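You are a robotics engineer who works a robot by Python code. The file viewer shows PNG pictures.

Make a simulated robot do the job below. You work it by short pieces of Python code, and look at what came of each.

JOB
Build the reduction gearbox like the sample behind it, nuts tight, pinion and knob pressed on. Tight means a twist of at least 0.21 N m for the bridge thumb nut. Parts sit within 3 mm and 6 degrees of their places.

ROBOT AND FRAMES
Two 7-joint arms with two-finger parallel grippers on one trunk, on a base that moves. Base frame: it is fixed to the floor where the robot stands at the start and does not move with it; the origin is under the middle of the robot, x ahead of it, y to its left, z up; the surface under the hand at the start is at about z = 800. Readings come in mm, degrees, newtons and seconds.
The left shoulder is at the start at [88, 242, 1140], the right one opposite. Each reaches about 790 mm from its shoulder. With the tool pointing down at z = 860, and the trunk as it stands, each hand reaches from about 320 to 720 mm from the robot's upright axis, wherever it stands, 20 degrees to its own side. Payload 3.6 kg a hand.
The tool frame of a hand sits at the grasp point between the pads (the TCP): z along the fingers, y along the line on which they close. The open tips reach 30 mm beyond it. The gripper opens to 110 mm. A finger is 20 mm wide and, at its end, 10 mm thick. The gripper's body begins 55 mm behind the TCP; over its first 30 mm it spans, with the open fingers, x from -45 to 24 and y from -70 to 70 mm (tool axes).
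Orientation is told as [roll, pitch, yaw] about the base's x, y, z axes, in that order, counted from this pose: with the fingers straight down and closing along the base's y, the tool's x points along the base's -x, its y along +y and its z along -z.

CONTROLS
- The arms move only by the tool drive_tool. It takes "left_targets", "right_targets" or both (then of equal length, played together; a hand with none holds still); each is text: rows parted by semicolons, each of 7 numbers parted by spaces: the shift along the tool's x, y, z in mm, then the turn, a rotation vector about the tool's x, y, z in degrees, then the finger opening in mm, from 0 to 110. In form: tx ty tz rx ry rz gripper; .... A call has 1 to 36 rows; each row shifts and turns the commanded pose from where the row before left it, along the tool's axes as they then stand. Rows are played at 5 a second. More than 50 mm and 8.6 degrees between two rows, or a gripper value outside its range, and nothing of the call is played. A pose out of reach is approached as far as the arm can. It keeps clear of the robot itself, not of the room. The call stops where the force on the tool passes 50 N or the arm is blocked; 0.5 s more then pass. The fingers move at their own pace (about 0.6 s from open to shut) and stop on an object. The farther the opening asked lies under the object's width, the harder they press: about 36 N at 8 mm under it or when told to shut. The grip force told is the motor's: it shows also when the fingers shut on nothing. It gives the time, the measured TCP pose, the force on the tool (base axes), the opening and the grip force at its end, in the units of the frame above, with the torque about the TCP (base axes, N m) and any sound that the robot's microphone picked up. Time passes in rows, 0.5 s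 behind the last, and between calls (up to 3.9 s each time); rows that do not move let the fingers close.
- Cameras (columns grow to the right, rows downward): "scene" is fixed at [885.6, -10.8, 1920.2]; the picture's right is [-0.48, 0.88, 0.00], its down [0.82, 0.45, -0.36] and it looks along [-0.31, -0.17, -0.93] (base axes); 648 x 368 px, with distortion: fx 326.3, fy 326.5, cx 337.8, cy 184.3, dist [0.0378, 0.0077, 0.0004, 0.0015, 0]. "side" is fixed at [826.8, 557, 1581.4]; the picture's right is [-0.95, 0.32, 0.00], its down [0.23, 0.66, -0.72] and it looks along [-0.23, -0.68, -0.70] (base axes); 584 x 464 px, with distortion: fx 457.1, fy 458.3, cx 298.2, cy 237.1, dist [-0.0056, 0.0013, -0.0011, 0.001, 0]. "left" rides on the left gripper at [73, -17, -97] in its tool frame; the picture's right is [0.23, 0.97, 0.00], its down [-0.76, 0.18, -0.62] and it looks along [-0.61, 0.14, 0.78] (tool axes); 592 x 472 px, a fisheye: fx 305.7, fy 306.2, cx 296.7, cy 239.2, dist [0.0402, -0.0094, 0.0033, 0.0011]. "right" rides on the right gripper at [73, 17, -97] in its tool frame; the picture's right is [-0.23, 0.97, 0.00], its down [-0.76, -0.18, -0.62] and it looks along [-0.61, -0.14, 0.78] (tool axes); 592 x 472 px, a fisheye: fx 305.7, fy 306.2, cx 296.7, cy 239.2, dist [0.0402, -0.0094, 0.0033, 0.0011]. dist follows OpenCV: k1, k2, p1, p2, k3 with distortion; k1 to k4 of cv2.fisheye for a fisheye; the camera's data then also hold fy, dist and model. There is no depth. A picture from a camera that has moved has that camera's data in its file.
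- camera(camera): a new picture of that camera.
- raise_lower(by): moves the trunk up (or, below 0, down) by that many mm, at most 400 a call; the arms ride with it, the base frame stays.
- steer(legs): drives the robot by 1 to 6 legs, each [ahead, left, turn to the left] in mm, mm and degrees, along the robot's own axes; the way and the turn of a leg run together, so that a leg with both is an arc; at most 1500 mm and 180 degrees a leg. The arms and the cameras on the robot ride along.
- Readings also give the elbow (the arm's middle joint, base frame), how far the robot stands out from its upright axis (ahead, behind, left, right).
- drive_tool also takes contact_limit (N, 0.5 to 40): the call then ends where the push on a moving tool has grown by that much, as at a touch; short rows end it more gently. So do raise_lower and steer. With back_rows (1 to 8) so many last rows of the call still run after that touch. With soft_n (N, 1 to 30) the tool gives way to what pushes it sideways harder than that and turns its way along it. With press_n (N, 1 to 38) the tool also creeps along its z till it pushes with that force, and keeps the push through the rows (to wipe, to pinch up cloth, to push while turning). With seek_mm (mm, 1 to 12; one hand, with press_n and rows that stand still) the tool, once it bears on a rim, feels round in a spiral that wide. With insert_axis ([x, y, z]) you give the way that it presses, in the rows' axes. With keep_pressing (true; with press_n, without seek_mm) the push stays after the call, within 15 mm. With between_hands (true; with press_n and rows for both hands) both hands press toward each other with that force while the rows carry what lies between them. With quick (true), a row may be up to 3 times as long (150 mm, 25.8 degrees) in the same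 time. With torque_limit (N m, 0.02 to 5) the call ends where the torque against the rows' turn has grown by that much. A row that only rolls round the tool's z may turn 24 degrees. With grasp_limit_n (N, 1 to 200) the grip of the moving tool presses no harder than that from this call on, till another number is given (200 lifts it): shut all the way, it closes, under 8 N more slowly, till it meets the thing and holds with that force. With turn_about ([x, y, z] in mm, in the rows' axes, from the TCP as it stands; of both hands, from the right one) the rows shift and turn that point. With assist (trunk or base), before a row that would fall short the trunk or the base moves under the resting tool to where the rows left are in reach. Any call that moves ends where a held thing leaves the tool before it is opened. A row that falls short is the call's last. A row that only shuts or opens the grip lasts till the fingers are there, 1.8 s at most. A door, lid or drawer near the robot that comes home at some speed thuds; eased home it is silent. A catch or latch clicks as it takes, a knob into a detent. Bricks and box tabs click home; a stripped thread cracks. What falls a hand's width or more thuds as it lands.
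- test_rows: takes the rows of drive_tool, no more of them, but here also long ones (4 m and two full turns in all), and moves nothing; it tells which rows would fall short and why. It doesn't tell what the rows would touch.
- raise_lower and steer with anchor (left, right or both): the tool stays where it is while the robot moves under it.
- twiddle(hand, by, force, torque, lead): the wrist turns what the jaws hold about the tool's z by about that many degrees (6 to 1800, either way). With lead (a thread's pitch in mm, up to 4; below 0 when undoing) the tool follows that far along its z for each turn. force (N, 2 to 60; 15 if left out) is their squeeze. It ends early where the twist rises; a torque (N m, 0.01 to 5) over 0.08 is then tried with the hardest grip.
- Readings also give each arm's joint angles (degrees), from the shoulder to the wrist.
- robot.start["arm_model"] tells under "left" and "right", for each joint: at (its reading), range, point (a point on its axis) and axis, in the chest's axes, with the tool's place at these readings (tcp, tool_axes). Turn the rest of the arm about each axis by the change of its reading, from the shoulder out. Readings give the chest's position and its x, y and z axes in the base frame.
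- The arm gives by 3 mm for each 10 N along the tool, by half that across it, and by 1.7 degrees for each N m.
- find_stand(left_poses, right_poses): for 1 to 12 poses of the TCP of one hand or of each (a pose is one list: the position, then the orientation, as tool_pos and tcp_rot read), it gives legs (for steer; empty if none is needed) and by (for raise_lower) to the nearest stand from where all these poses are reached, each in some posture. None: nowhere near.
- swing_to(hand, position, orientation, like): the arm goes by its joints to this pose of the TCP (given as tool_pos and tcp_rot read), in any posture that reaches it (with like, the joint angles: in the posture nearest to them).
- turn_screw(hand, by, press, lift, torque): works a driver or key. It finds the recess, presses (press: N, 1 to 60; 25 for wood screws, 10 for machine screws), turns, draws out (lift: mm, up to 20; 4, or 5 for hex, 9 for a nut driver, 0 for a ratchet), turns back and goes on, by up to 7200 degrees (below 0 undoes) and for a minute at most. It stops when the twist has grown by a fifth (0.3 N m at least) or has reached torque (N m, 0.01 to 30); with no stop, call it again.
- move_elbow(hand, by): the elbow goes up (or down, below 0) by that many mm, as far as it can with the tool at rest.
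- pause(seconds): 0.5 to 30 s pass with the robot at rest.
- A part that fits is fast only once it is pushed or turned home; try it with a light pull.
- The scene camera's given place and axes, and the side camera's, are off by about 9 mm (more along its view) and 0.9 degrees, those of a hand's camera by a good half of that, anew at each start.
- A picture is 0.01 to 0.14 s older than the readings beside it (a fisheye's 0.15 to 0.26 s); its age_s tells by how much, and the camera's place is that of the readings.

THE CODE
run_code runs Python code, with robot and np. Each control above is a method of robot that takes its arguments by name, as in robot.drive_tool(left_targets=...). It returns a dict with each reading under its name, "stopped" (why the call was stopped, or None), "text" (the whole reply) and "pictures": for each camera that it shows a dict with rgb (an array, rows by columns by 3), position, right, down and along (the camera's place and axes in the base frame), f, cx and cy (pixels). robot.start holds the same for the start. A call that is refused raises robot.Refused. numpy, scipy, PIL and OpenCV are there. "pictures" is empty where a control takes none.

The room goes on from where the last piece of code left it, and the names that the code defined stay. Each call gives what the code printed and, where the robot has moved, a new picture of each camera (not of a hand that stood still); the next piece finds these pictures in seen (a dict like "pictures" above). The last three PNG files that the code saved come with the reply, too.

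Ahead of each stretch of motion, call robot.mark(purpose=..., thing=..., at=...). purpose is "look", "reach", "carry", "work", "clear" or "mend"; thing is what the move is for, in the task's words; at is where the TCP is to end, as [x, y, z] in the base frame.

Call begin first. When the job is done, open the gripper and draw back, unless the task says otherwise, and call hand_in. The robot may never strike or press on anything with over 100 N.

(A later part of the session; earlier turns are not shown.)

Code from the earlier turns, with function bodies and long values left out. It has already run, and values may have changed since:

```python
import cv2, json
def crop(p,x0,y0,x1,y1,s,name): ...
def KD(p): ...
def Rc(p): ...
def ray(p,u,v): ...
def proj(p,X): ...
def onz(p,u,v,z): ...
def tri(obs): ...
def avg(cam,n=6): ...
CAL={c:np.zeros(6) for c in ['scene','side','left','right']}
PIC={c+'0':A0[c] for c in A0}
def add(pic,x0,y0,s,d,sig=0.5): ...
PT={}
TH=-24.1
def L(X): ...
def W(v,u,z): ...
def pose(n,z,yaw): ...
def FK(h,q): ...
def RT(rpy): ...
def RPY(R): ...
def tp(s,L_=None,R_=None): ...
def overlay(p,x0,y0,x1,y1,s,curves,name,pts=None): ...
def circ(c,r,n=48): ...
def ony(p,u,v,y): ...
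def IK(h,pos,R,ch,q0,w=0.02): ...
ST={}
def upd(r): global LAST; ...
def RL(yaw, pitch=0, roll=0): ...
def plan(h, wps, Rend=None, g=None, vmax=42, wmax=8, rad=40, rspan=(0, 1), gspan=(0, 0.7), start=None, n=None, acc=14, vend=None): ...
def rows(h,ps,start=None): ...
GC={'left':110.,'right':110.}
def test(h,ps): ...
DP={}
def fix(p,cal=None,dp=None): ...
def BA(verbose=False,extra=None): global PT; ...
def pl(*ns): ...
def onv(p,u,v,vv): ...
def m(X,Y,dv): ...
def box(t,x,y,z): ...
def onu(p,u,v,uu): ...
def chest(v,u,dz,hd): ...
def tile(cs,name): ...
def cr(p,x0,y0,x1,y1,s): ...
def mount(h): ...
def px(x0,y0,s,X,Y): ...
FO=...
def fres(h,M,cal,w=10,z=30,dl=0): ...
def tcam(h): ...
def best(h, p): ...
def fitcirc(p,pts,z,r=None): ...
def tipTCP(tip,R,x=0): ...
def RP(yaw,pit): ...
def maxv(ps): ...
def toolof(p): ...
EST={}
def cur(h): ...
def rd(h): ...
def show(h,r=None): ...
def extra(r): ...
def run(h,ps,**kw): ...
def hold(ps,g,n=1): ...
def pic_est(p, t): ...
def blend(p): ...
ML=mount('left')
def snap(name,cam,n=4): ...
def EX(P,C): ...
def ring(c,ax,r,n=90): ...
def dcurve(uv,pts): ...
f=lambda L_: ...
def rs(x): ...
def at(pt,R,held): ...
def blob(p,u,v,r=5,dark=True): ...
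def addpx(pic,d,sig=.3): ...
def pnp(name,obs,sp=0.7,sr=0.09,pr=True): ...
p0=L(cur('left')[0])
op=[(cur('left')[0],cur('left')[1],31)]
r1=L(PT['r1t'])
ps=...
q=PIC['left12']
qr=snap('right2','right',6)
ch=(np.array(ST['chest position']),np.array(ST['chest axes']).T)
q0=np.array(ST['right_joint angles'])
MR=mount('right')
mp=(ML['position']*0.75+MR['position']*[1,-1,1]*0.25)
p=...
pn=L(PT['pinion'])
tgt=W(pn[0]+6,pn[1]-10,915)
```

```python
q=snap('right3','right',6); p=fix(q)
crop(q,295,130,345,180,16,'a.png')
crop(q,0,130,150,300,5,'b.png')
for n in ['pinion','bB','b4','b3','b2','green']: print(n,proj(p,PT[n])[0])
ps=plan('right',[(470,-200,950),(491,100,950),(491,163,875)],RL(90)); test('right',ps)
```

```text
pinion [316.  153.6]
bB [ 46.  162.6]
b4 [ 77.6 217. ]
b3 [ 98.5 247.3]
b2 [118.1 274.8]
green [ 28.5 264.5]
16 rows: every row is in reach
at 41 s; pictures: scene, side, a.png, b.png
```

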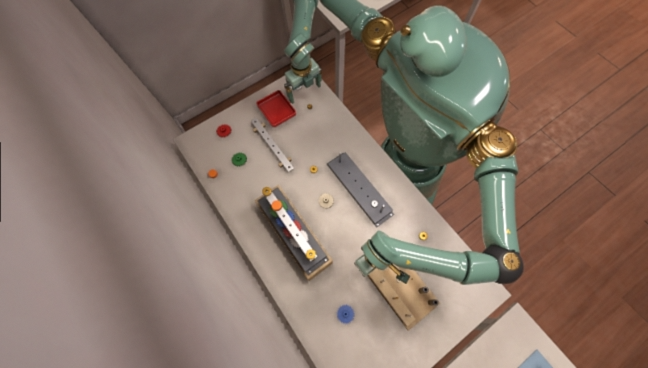

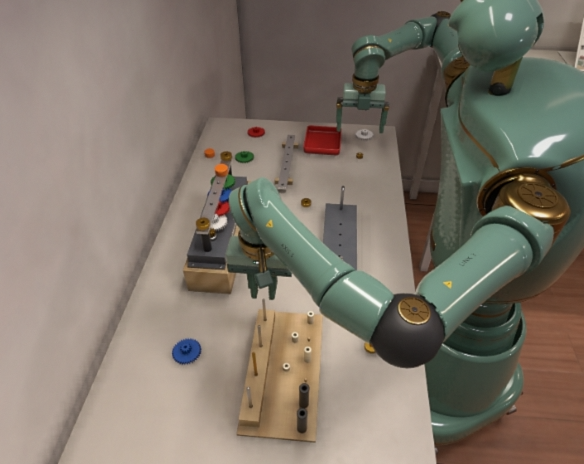

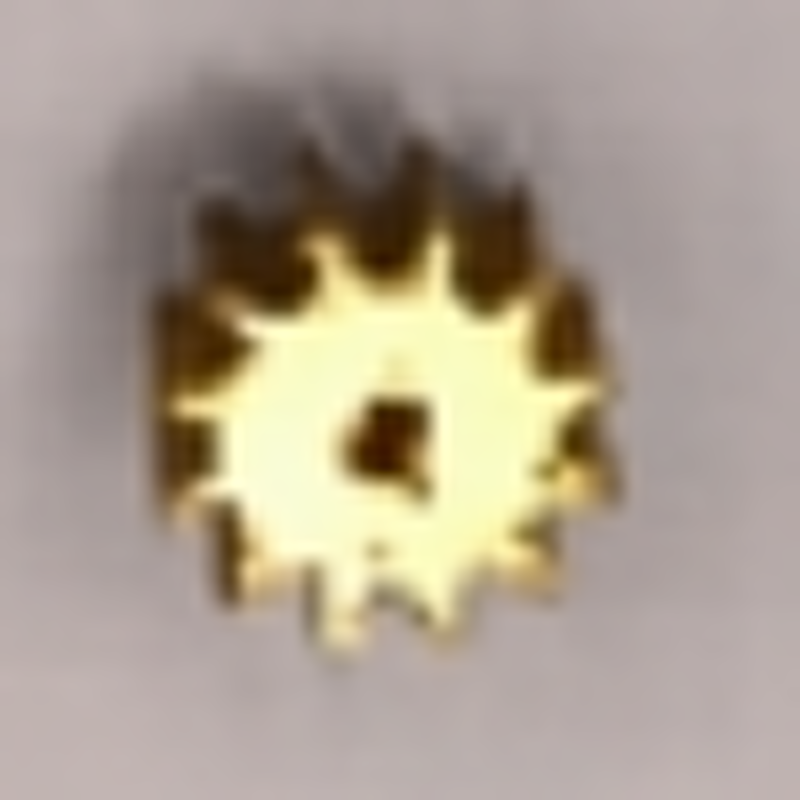

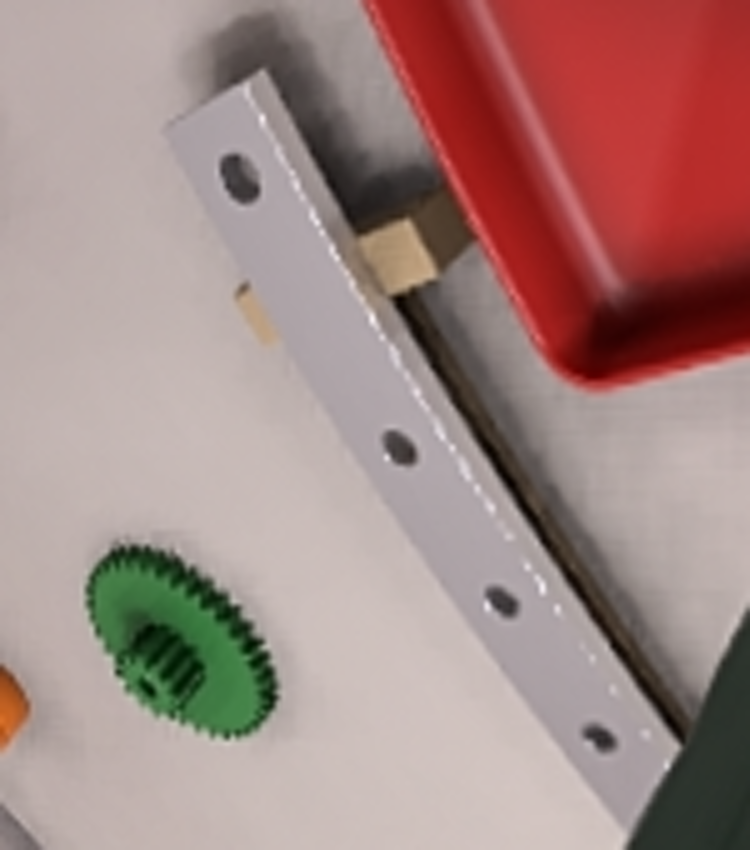

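```python
add('right3',295,130,16,dict(pinion=(388,440)),sig=.3)
add('right3',0,130,5,dict(bB=(240,178),b4=(400,447),b3=(502,601),b2=(599,738),green=(149,686)),sig=.4)
BA(True,EX); pl('pinion','white','green','bB','b4','b3','b2','b1','bA')
p=fix(q); pn=L(PT['pinion'])
th=[]
for a in [(600,395),(545,285),(437,237),(320,240),(220,305),(175,405),(185,505),(345,640),(445,625)]:
    d=L(onz(p,*px(295,130,16,*a),pn[2]))-pn; th.append(np.degrees(np.arctan2(d[1],d[0]))); print(round(np.hypot(*d[:2]),1),round(th[-1]%30,1),end=' | ')
ph=np.degrees(np.angle(np.mean(np.exp(1j*np.radians(np.array(th)*12)))))/12; print('tooth phase',ph)
```

```text
scene [11.63, -0.77, 11.88, -0.16, 0.3, -0.7]
side [0.11, -3.53, -5.76, -0.32, 0.41, 0.19]
left [3.73, 2.49, -0.84, 0.22, -0.12, 0.35]
right [-5.15, -0.99, 2.72, 0.46, -0.07, -0.14]
left0 [-0.64, 0.07, 0.4, 0.04, -0.03, 0.04]
right0 [0.06, 0.53, -0.14, 0.01, 0.04, 0.0]
left1 [0.01, 0.68, -0.31, 0.02, 0.12, 0.02]
left2 [-0.1, 0.0, -0.77, 0.05, -0.0, -0.01]
left4 [0.95, -0.39, 0.28, -0.05, 0.04, -0.01]
left5 [-0.09, -0.56, 0.3, -0.03, -0.01, -0.02]
left6 [-1.14, 0.44, 0.09, 0.03, -0.01, 0.01]
left8 [-0.18, 0.34, 0.07, 0.03, -0.02, 0.01]
left9 [1.51, -0.5, 0.12, -0.07, 0.06, -0.01]
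left12 [-0.01, 0.14, 0.04, 0.02, -0.01, 0.01]
right2 [0.11, 0.06, 0.13, -0.02, 0.01, 0.02]
right3 [0.02, -1.23, -0.33, 0.06, -0.04, 0.02]
resid [('side0', 'S1', [-0.1, -1.2]), ('left4', 'Rt_n', [-0.2, -1.2]), ('left6', 'Sc_f', [-1.7, -1.8])]
pinion [438.3, -305.5, 809.3]; white [422.1, -427.7, 813.8]; green [778.9, -273.1, 815.9]; bB [649.2, -365.5, 818.5]; b4 [649.5, -309.9, 818.4]; b3 [649.4, -274.0, 818.4]; b2 [649.8, -237.9, 818.4]; b1 [649.8, -201.6, 818.3]; bA [650.2, -131.2, 817.8]; 
9.5 0.5 | 9.9 5.0 | 9.6 5.9 | 9.8 5.9 | 9.6 7.0 | 9.4 7.7 | 9.3 7.4 | 9.9 8.3 | 9.4 5.2 | tooth phase 5.985789547068015
at 41 s; pictures: none, as the robot has not moved
```

```python
EST['right']=toolof(fix(PIC['right3']))
run('right',plan('right',[(pn[0],pn[1],880),(pn[0],pn[1],846)],RL(81),g=30,vmax=20,acc=7,rad=20,rspan=(0,.8),gspan=(0,.8)))
q=snap('right4','right',6); p=fix(q)
overlay(p,250,130,370,250,8,[(circ(PT['pinion'],9.7),(255,0,0)),([PT['pinion']],(255,0,0))],'a.png');
```

```text
right t 42.6 L [437.4, -305.4, 845.5] est [438.3, -305.5, 846.0] rot [0.1, 0.1, 81.1] F [-0.5, 0.1, -0.1] T [-0.01, -0.0, -0.03] open 29.9 gf 0.0 q [74, 89, -75, 142, -132, 98, 123] stop None
at 43 s; pictures: scene, right, side, a.png
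```

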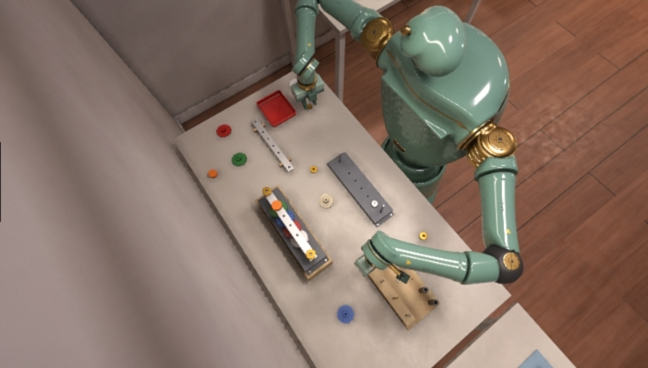

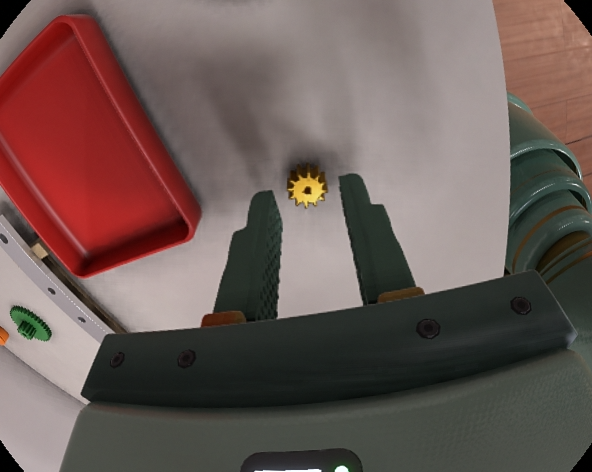

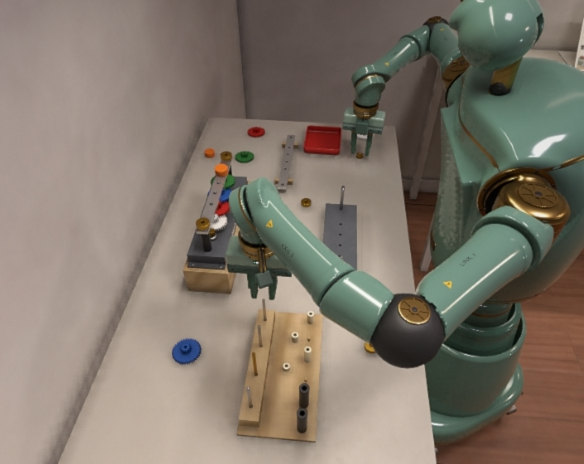

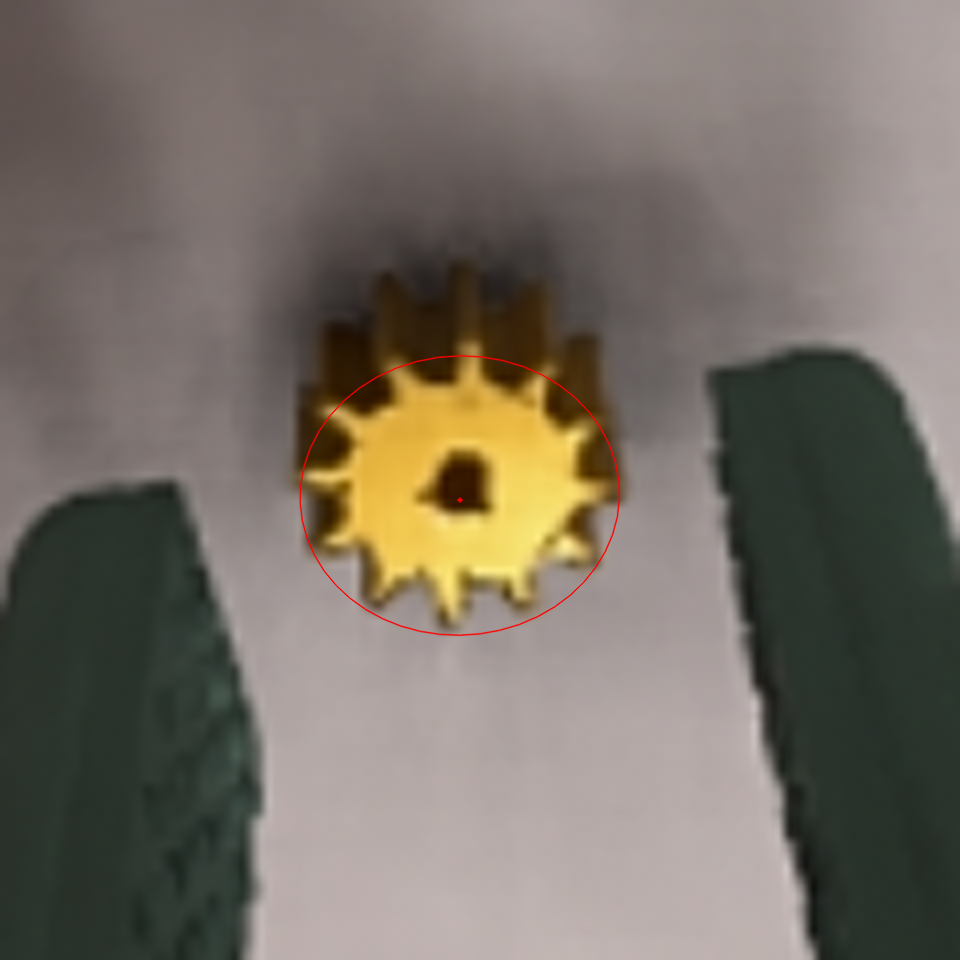

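```python
FO['right']+=[((1,-14.95),px(250,130,8,178,482)),((1,14.95),px(250,130,8,707,371))]
add('right4',250,130,8,dict(pinion=(459,485)),sig=.3)
addpx('right4',{n:blob(q,*proj(p,PT[n])[0],4) for n in['b3','b4']},.5)
BA(False,EX); pl('pinion'); print(np.round(DP['right4'],2),fres('right',MR,CAL['right'],9.3,30,.2))
EST['right']=toolof(fix(q)); pn=L(PT['pinion']); print(L(EST['right'][0]))
ps=plan('right',[(pn[0],pn[1],pn[2]-9+30)],RL(81),vmax=8,acc=5)
run('right',ps+hold(ps,0))
q=snap('right5','right',6); crop(q,250,130,370,250,8,'a.png')
```

```text
scene [10.66, -1.34, 12.27, -0.2, 0.34, -0.74]
side [0.39, -4.93, -5.88, -0.4, 0.39, 0.17]
left [3.66, 2.51, -0.79, 0.24, -0.1, 0.36]
right [-4.97, -0.9, 2.76, 0.49, -0.14, -0.14]
resid [('side0', 'S1', [-0.1, -1.2]), ('left4', 'Rt_n', [-0.2, -1.2]), ('left6', 'Sc_f', [-1.6, -1.9])]
pinion [438.4, -305.6, 808.7]; 
[-0.1 -0.2  1.3 -0.  -0.1 -0. ] [[ 0.4  0.2]
 [-0.4  0.4]
 [ 0.2  0.1]
 [-0.2 -1. ]
 [ 0.5 -0.2]
 [-0.7  0.6]]
[ 438.2 -304.5  846.7]
right t 44.3 L [437.7, -305.6, 830.6] est [438.4, -305.6, 829.7] rot [0.0, 0.0, 81.1] F [-0.5, -1.0, 2.1] T [0.01, -0.03, 0.03] open 15.7 gf 35.8 q [71, 88, -76, 141, -134, 95, 124] stop None
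at 44 s; pictures: scene, right, side, a.png
```

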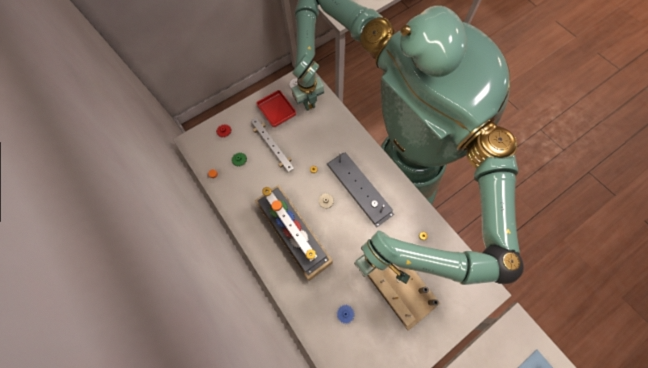

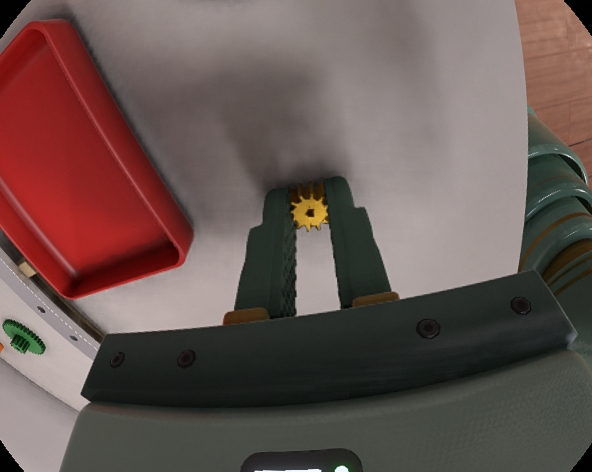

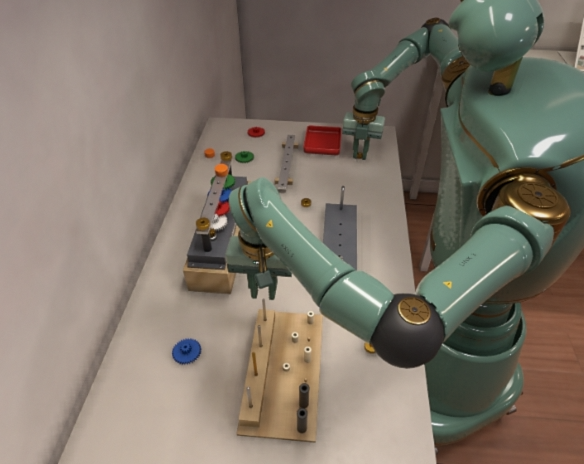

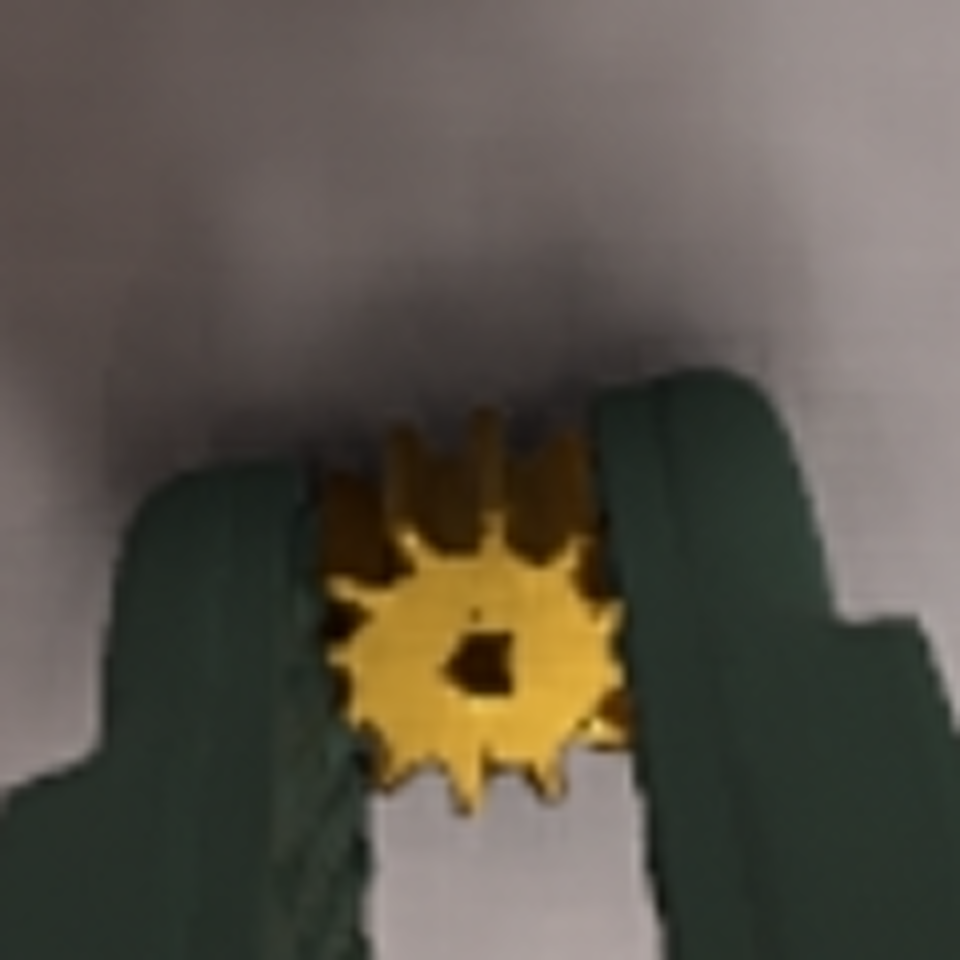

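```python
def tz(h,u,v,z): return onz(tcam(h),u,v,z)
for z in [17,18,19,20,21]:
    c=tz('right',*px(250,130,8,480,665),z); t1=tz('right',*px(250,130,8,495,513),z); t2=tz('right',*px(250,130,8,468,817),z)
    d=ray(tcam('right'),*px(250,130,8,487,408)); o=tcam('right')['position']; b=o+d*(t1[0]-o[0])/d[0]
    print(z,np.round(c,2).tolist(),round(np.linalg.norm(t1-t2)/2,2),np.round((t1+t2)/2,2).tolist(),b)
hm=L(PT['hm'])
robot.mark(purpose='carry',thing='pinion',at=W(hm[0],hm[1],862).tolist())
p0=L(cur('right')[0])
ps=plan('right',[p0+[0,0,60],(530,-120,955),(505,60,950),(hm[0],hm[1]-4,915),(hm[0],hm[1],885)],RL(86),rad=[40,60,60,25],rspan=(.2,.8))
print(np.round([L(a[0]) for a in ps])); test('right',ps)
```

```text
17 [1.33, 0.3, 17.0] 9.84 [0.92, 0.27, 17.0] [10.4  3.  29. ]
18 [0.68, 0.2, 18.0] 9.93 [0.28, 0.17, 18.0] [ 9.8  2.9 30.1]
19 [0.04, 0.1, 19.0] 10.02 [-0.37, 0.07, 19.0] [ 9.3  2.8 31.2]
20 [-0.6, -0.01, 20.0] 10.1 [-1.02, -0.03, 20.0] [ 8.7  2.7 32.4]
21 [-1.24, -0.11, 21.0] 10.19 [-1.66, -0.13, 21.0] [ 8.1  2.7 33.5]
[[ 438. -306.  838.]
 [ 439. -305.  860.]
 [ 445. -291.  890.]
 [ 462. -258.  906.]
 [ 479. -224.  919.]
 [ 496. -189.  931.]
 [ 512. -154.  942.]
 [ 522. -115.  950.]
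 [ 523.  -75.  953.]
 [ 518.  -35.  953.]
 [ 513.    5.  951.]
 [ 507.   45.  948.]
 [ 501.   85.  940.]
 [ 496.  123.  928.]
 [ 492.  153.  912.]
 [ 491.  162.  893.]
 [ 491.  164.  885.]]
17 rows: every row is in reach
at 44 s; pictures: scene, side
```

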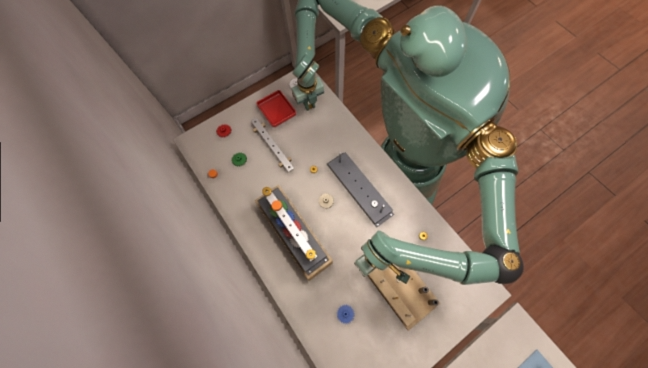

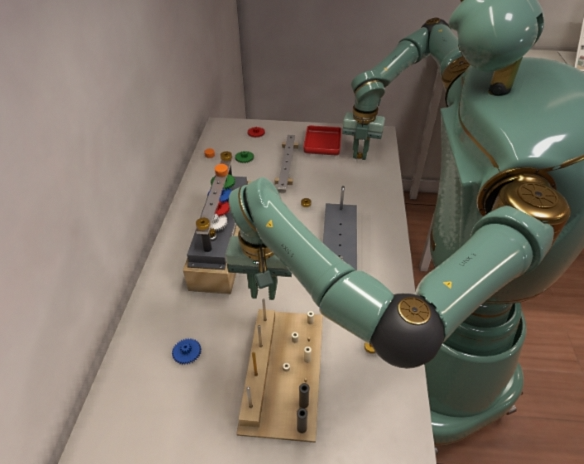

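```python
ps=plan('right',[p0+[0,0,60],(530,-120,955),(505,60,950),(hm[0],hm[1]-2,920),(hm[0],hm[1]+1,896)],RL(86),rad=[40,60,60,20],rspan=(.2,.8))
run('right',ps)
q=snap('right6','right',8); p=fix(q)
overlay(p,230,20,390,240,6,[([PT[n]],(255,0,0)) for n in['h1','h2','h3','hm']],'a.png');
```

```text
right t 48.1 L [491.7, 165.0, 894.1] est [490.6, 164.6, 896.0] rot [-0.2, 0.0, 85.8] F [-0.1, 0.1, 1.1] T [-0.03, 0.03, -0.03] open 15.7 gf 35.9 q [92, -10, -82, 90, -146, 125, 150] stop None
at 48 s; pictures: scene, right, side, a.png
```

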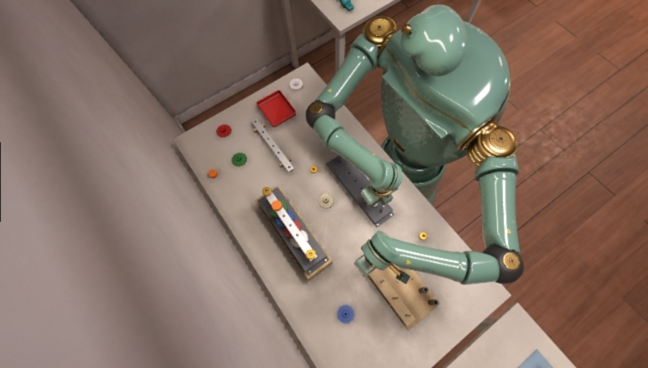

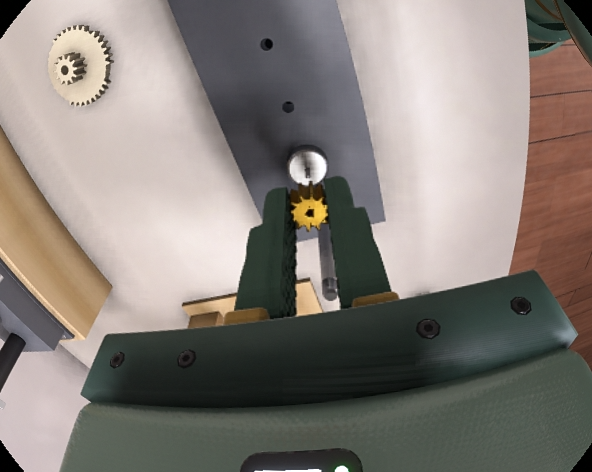

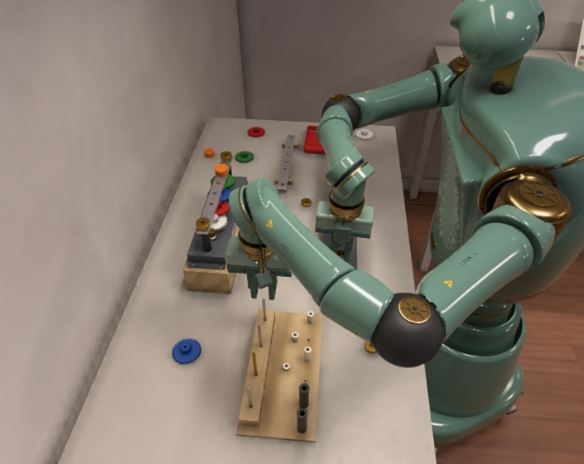

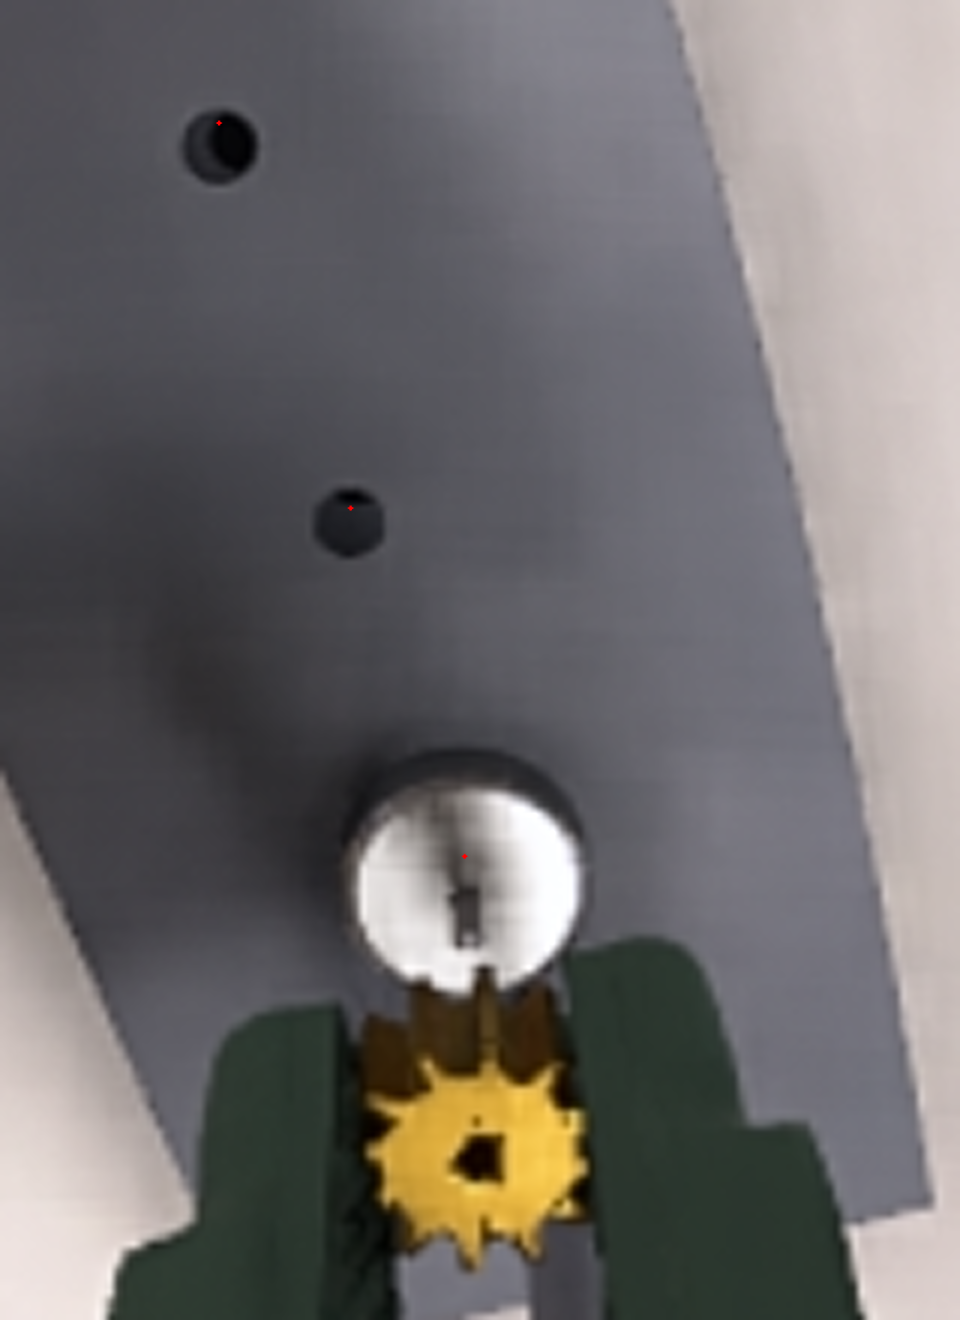

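```python
add('right6',230,20,6,dict(h2=(220,147),h1=(349,522)),sig=.3); add('right6',230,20,6,dict(cAn=(935,1206)),sig=.6)
tile([cr(q,280,138,335,193,14),cr(q,315,270,345,310,14)],'a.png')
addpx('right6',dict(cream=blob(q,64.5,70,4)),.5)
BA(True,EX); pl('hm','h1','h2','sAt')
p=fix(q); t=toolof(p); print(L(t[0]),RPY(t[1])-[0,0,TH],proj(p,PT['sAt']))
z0=PT['hm'][2]
print(L(onz(p,*px(230,20,6,468,938),z0+15.3)),L(onz(p,*px(230,20,6,466,890),z0+6)))
```

```text
scene [11.5, -1.48, 12.3, -0.23, 0.3, -0.73]
side [0.54, -4.8, -5.57, -0.41, 0.37, 0.19]
left [3.58, 2.49, -0.74, 0.24, -0.07, 0.38]
right [-4.91, -0.71, 2.54, 0.55, -0.18, -0.09]
left0 [-0.42, 0.01, 0.33, 0.02, -0.03, 0.04]
right0 [0.13, 0.58, -0.15, 0.01, 0.07, 0.0]
left1 [0.19, 0.66, -0.54, 0.0, 0.12, 0.01]
left2 [-0.05, 0.05, -0.88, 0.06, 0.0, -0.02]
left4 [0.99, -0.25, 0.32, -0.03, 0.04, -0.01]
left5 [-0.06, -0.44, 0.28, -0.02, -0.01, -0.02]
left6 [-1.11, 0.54, 0.03, 0.03, -0.01, 0.01]
left8 [-0.12, 0.46, -0.06, 0.04, -0.02, 0.02]
left9 [1.75, -0.41, -0.12, -0.04, 0.08, -0.02]
left12 [0.1, 0.28, 0.06, 0.03, -0.01, 0.01]
right2 [0.01, 0.07, 0.11, -0.01, 0.01, 0.01]
right3 [0.13, -0.92, -1.38, 0.08, -0.0, 0.02]
right4 [-0.17, -0.05, 1.13, -0.04, -0.05, -0.0]
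right6 [-0.65, -0.82, 0.5, 0.04, -0.03, 0.03]
resid [('side0', 'S1', [-0.1, -1.2]), ('left4', 'Rt_n', [-0.2, -1.2]), ('left6', 'Sc_f', [-1.6, -1.9])]
hm [490.8, 163.9, 823.4]; h1 [490.8, 127.8, 823.4]; h2 [490.7, 92.3, 823.4]; sAt [490.9, 198.6, 896.2]; 
[490.7 164.  894.8] [-0.2  0.  85.7] [[330.8 298.2]]
[490.8 164.  838.7] [490.7 163.5 829.4]
at 48 s; pictures: a.png
```

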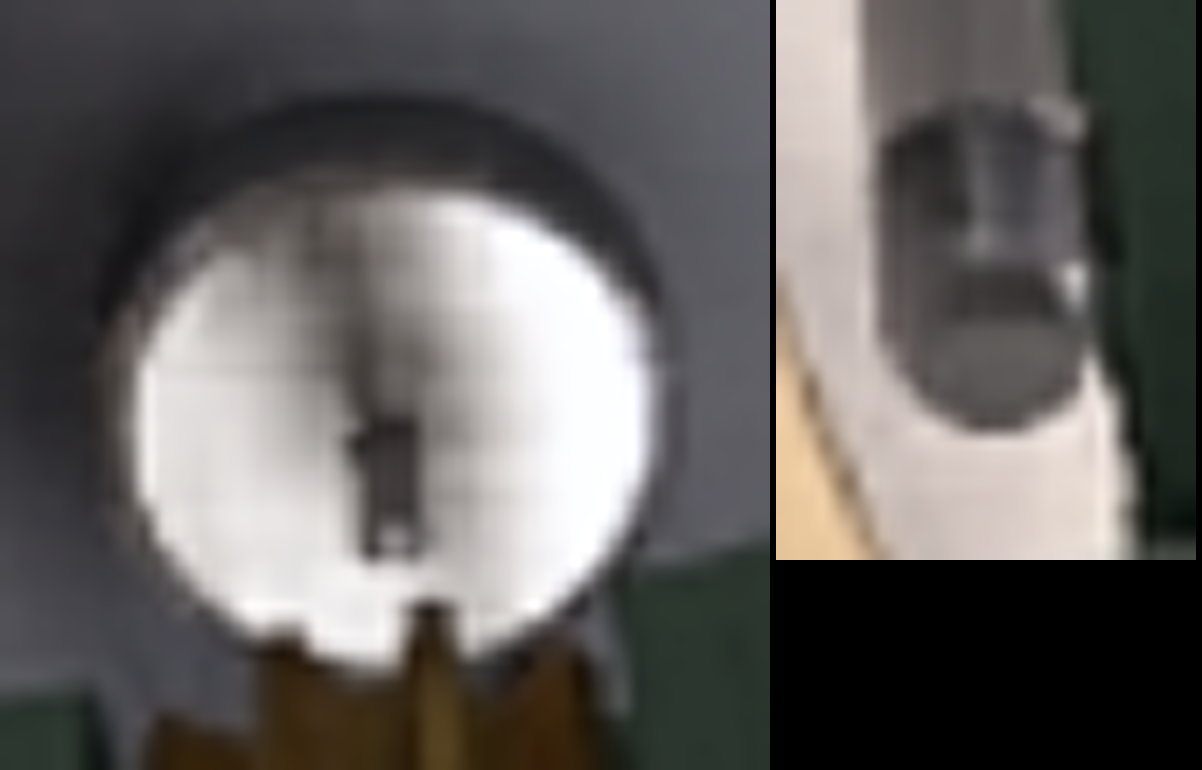

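```python
add('right6',315,270,14,dict(sAt=(222,375)),sig=.6)
EST['right']=t; PB=np.array([0.4,0.2,30]); R=t[1]
run('right',plan('right',[at((490.8,164.1,843),R,PB)],vmax=10,acc=6)+[]) if False else None
ps=plan('right',[at((490.8,164.1,848),R,PB),at((490.8,164.1,833),R,PB)],vmax=4.5,acc=3,rad=3)
run('right',ps,contact_limit=4)
q=snap('right7','right',6); crop(q,250,130,370,250,8,'a.png')
```

```text
right t 50.1 L [491.1, 164.6, 864.6] est [490.9, 164.5, 863.0] rot [-0.2, 0.2, 85.8] F [-1.0, -0.9, 2.0] T [-0.03, 0.05, -0.03] open 15.7 gf 36.2 q [88, -10, -84, 90, -147, 122, 150] stop None
  >> ['heard: snap']
at 50 s; pictures: scene, right, side, a.png
```

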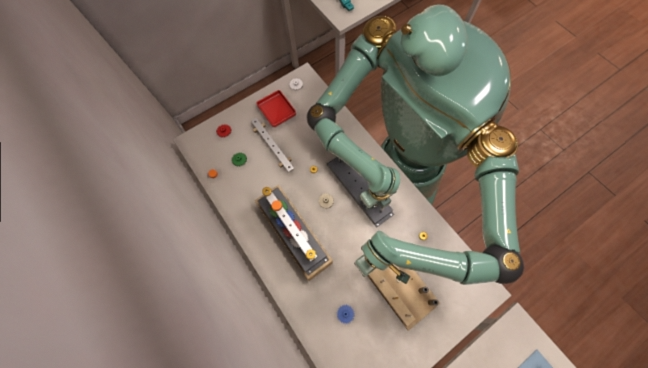

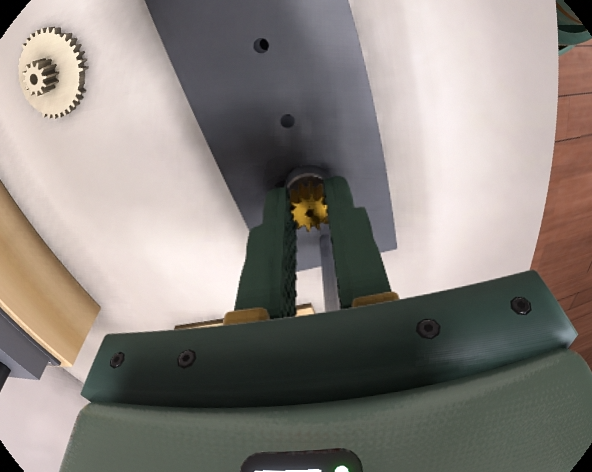

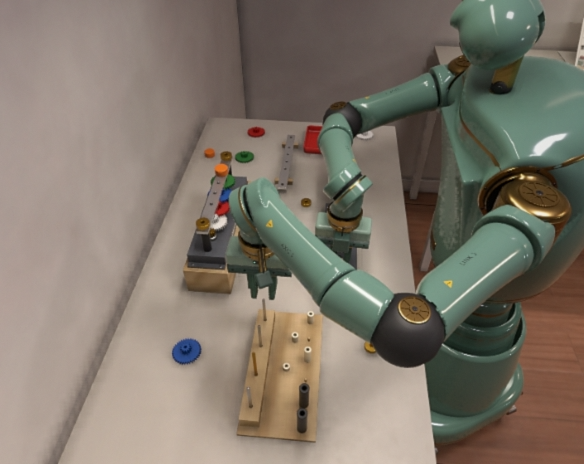

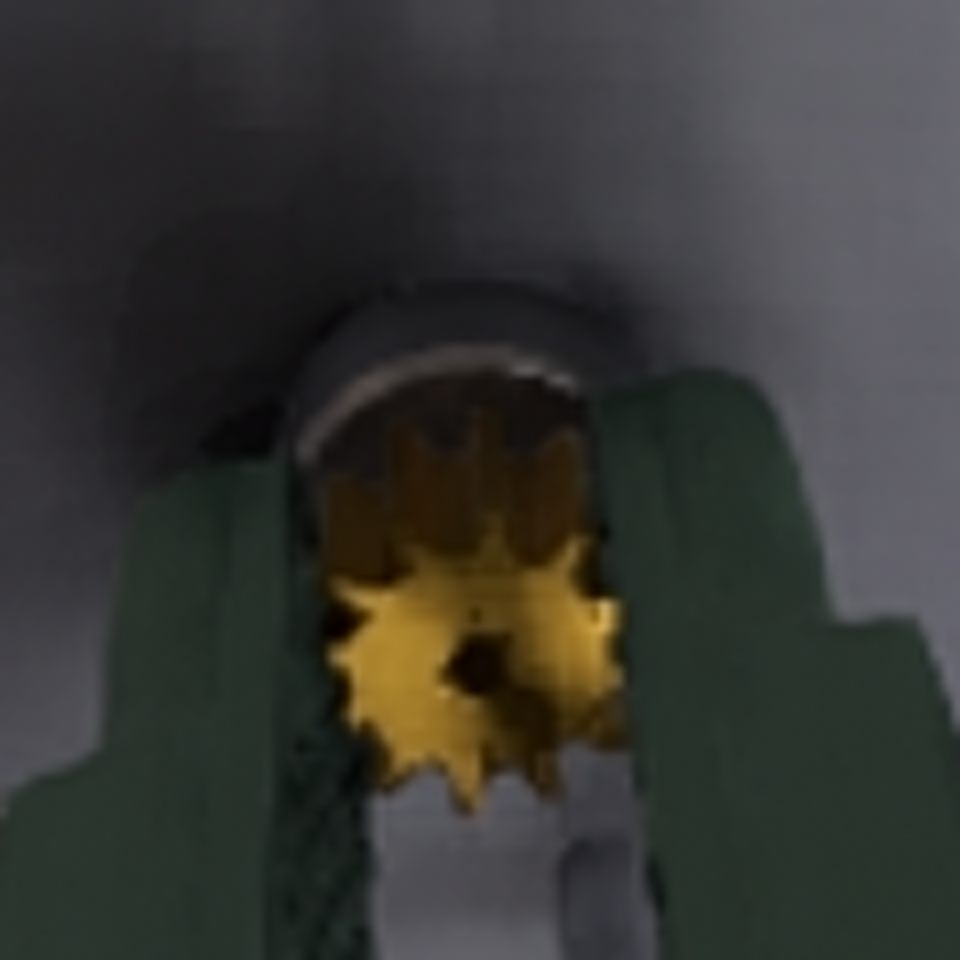

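```python
robot.mark(purpose='work',thing='pinion',at=W(490.8,164.4,862).tolist())
def still(h,n,g=None): return [(cur(h)[0],cur(h)[1],GC[h] if g is None else g)]*n
def hobs(q,names,r=5,sig=.3):
    p=fix(q); return [(n,blob(q,*proj(p,PT[n])[0],r),sig) for n in names]
def holec(q,u,v,r=11):
    # centre of a hole's mouth by an edge fit
    g=cv2.GaussianBlur(q['rgb'].astype(np.float32).mean(2),(0,0),0.6)
    from scipy.ndimage import map_coordinates as mc
    for it in range(3):
        P=[]
        for a in np.linspace(0,2*np.pi,36,endpoint=False):
            rr=np.linspace(r,1,60); pr=mc(g,[v+rr*np.sin(a),u+rr*np.cos(a)],order=1); bg=np.median(pr[:10])
            k=np.argmax(pr<bg-0.25*bg)
            if k==0: continue
            lo=pr[k:k+10].min(); k=np.argmax(pr<(bg+lo)/2); P.append((u+rr[k]*np.cos(a),v+rr[k]*np.sin(a)))
        (u,v),ax,an=cv2.fitEllipse(np.array(P,np.float32))
    return u,v
t7=pnp('right7',[('h2',holec(q,261,45,13),.3),('h1',holec(q,287,121,12),.3),('cAn',(397,248),1)]); print(L(t7[0]))
run('right',still('right',7),press_n=18)
q=snap('right8','right',6); crop(q,250,130,370,250,8,'a.png')
t8=pnp('right8',[('h2',holec(q,261,45,13),.3),('h1',holec(q,287,121,12),.3),('cAn',(397.5,249),2)]); print(L(t8[0]))
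```

```text
pnp [0.5, -0.76, 0.61] [0.0, -0.02, 0.0] res [[0.0, -0.1], [-0.1, 0.1], [0.3, 0.7]]
[491.5 164.2 865.1]
right t 51.7 L [490.8, 164.5, 864.1] est [490.8, 164.5, 864.1] rot [-0.3, 0.1, 85.8] F [-0.5, -2.8, 19.5] T [-0.14, -0.01, 0.0] open 15.7 gf 36.3 q [88, -10, -84, 90, -147, 122, 150] stop None
pnp [0.49, -1.06, -0.64] [0.03, -0.04, 0.02] res [[0.2, 0.1], [-0.3, -0.2], [-0.2, 1.7]]
[491.1 164.  863.7]
at 52 s; pictures: scene, side, a.png
```

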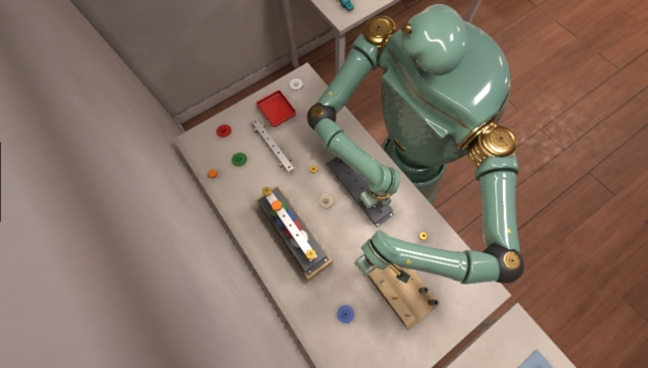

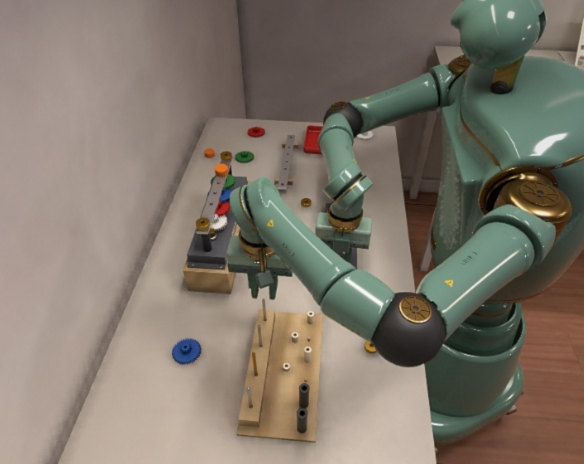

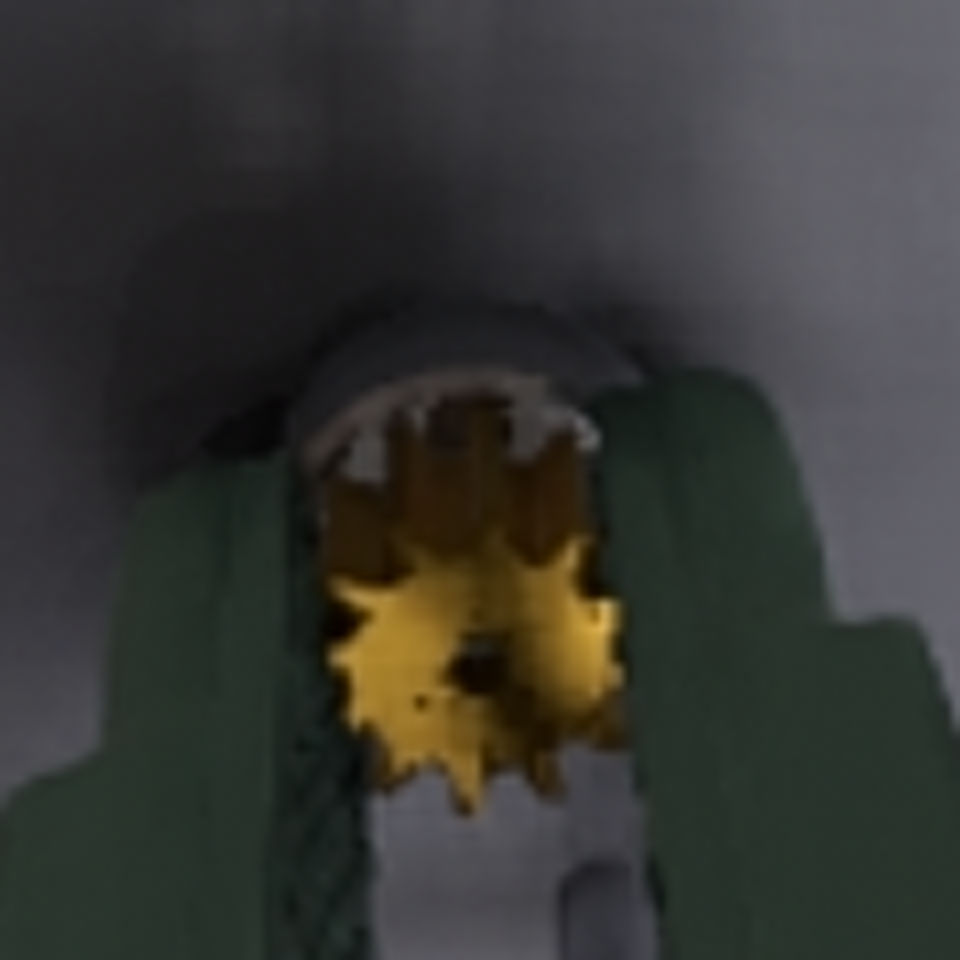

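```python
run('right',still('right',7),press_n=34)
q=snap('right9','right',6)
tile([cr(PIC['right8'],275,155,345,245,9),cr(q,275,155,345,245,9)],'a.png')
t9=pnp('right9',[('h2',holec(q,261,45,13),.3),('h1',holec(q,287,121,12),.3)]); print(L(t9[0]))
for n in ['right7','right8','right9']: print(n,np.round(holec(PIC[n],261,45,13),2).tolist(),np.round(holec(PIC[n],287,121,12),2).tolist())
```

```text
right t 53.3 L [491.2, 165.6, 863.6] est [491.2, 165.6, 863.6] rot [-0.4, -0.2, 85.8] F [0.8, -4.7, 33.0] T [-0.13, 0.02, 0.03] open 15.7 gf 35.6 q [88, -10, -84, 90, -148, 121, 150] stop None
pnp [-0.01, -1.57, -0.24] [0.05, -0.02, 0.01] res [[0.1, -0.1], [-0.2, -0.0]]
[491.  164.  862.5]
right7 [260.62, 45.28] [287.13, 120.58]
right8 [259.63, 45.86] [286.76, 122.39]
right9 [258.91, 45.75] [286.22, 122.58]
at 53 s; pictures: scene, side, a.png
```

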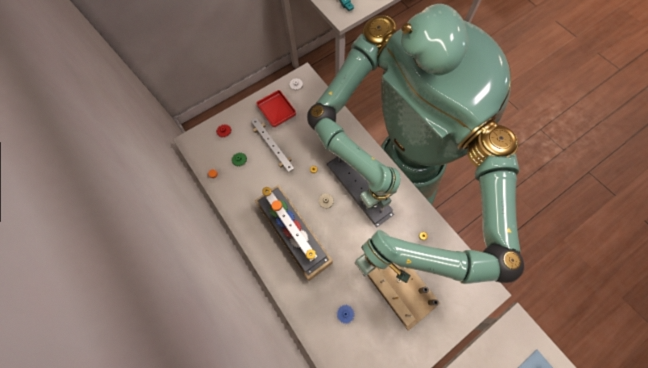

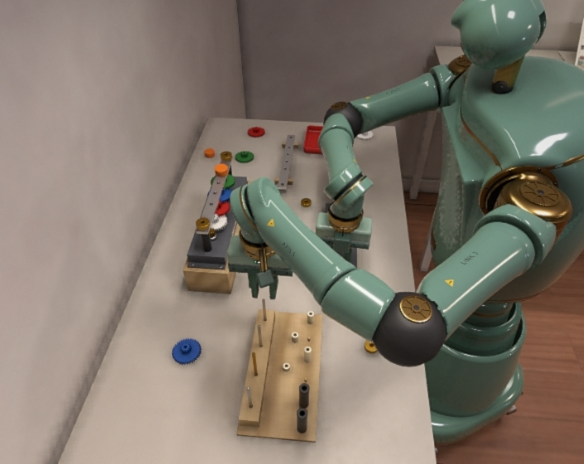

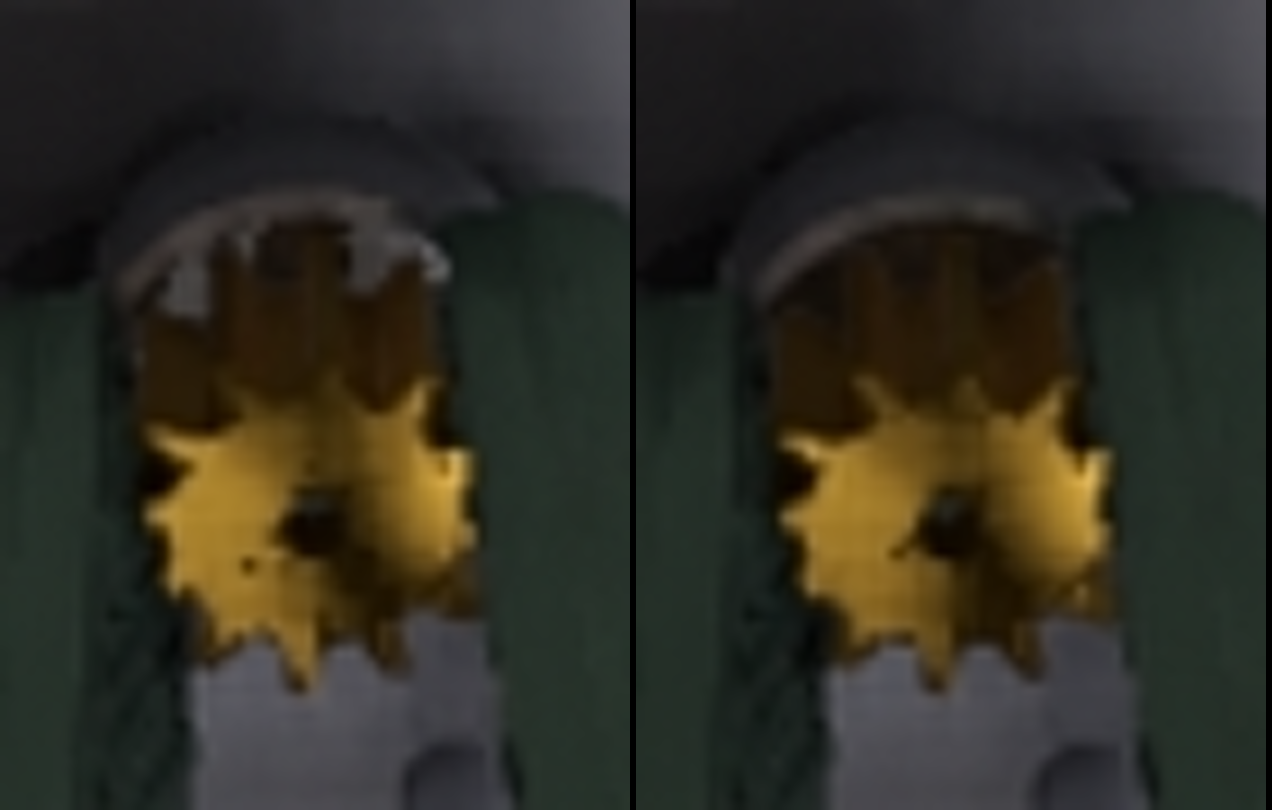

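```python
r=upd(robot.pause(seconds=0.5)); show('right'); show('left')
```

```text
right t 53.8 L [491.2, 165.6, 863.6] est [491.2, 165.6, 863.6] rot [-0.4, -0.2, 85.8] F [1.0, -3.3, 32.9] T [-0.14, -0.01, 0.02] open 15.7 gf 35.9 q [88, -10, -84, 90, -148, 121, 150] stop None
left t 53.8 L [633.1, 315.1, 935.3] est [636.3, 317.8, 932.0] rot [0.4, -0.1, -90.6] F [0.1, -0.1, 0.8] T [-0.0, 0.03, 0.0] open 22.3 gf 0.0 q [105, 53, -87, 100, 129, -115, -5] stop None
at 54 s; pictures: scene, side
```

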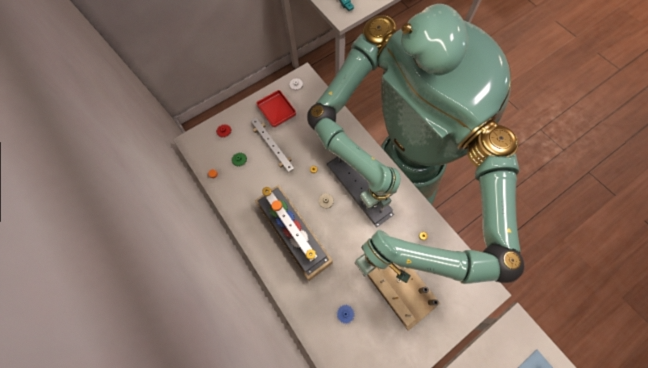

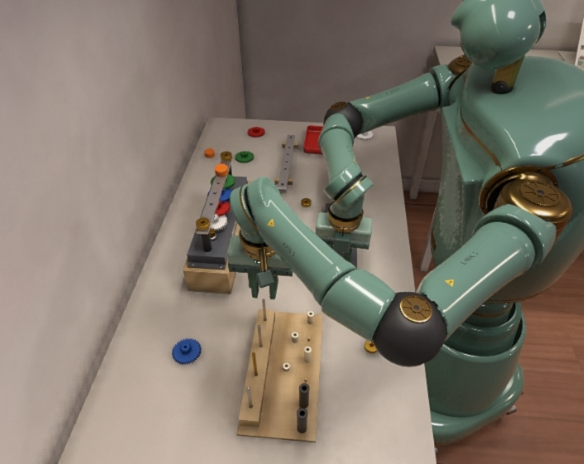

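```python
def rel(h,lst,**kw):
    r=upd(robot.drive_tool(**{h+'_targets':'; '.join(' '.join('%.3f'%x for x in a) for a in lst)},**kw)); GC[h]=float(lst[-1][6]); EST.pop(h,None); show(h); extra(r); return r
robot.mark(purpose='clear',thing='pinion',at=W(491,164,950).tolist())
rel('right',[[0,0,-3,0,0,0,0],[0,0,-3,0,0,0,0]]);
```

```text
right t 54.5 L [491.4, 165.6, 863.7] est [491.4, 165.6, 863.7] rot [-0.3, 0.0, 85.8] F [-1.8, -2.4, 17.2] T [-0.03, 0.05, 0.0] open 15.7 gf 36.2 q [88, -10, -84, 90, -147, 122, 151] stop None
at 55 s; pictures: scene, side
```

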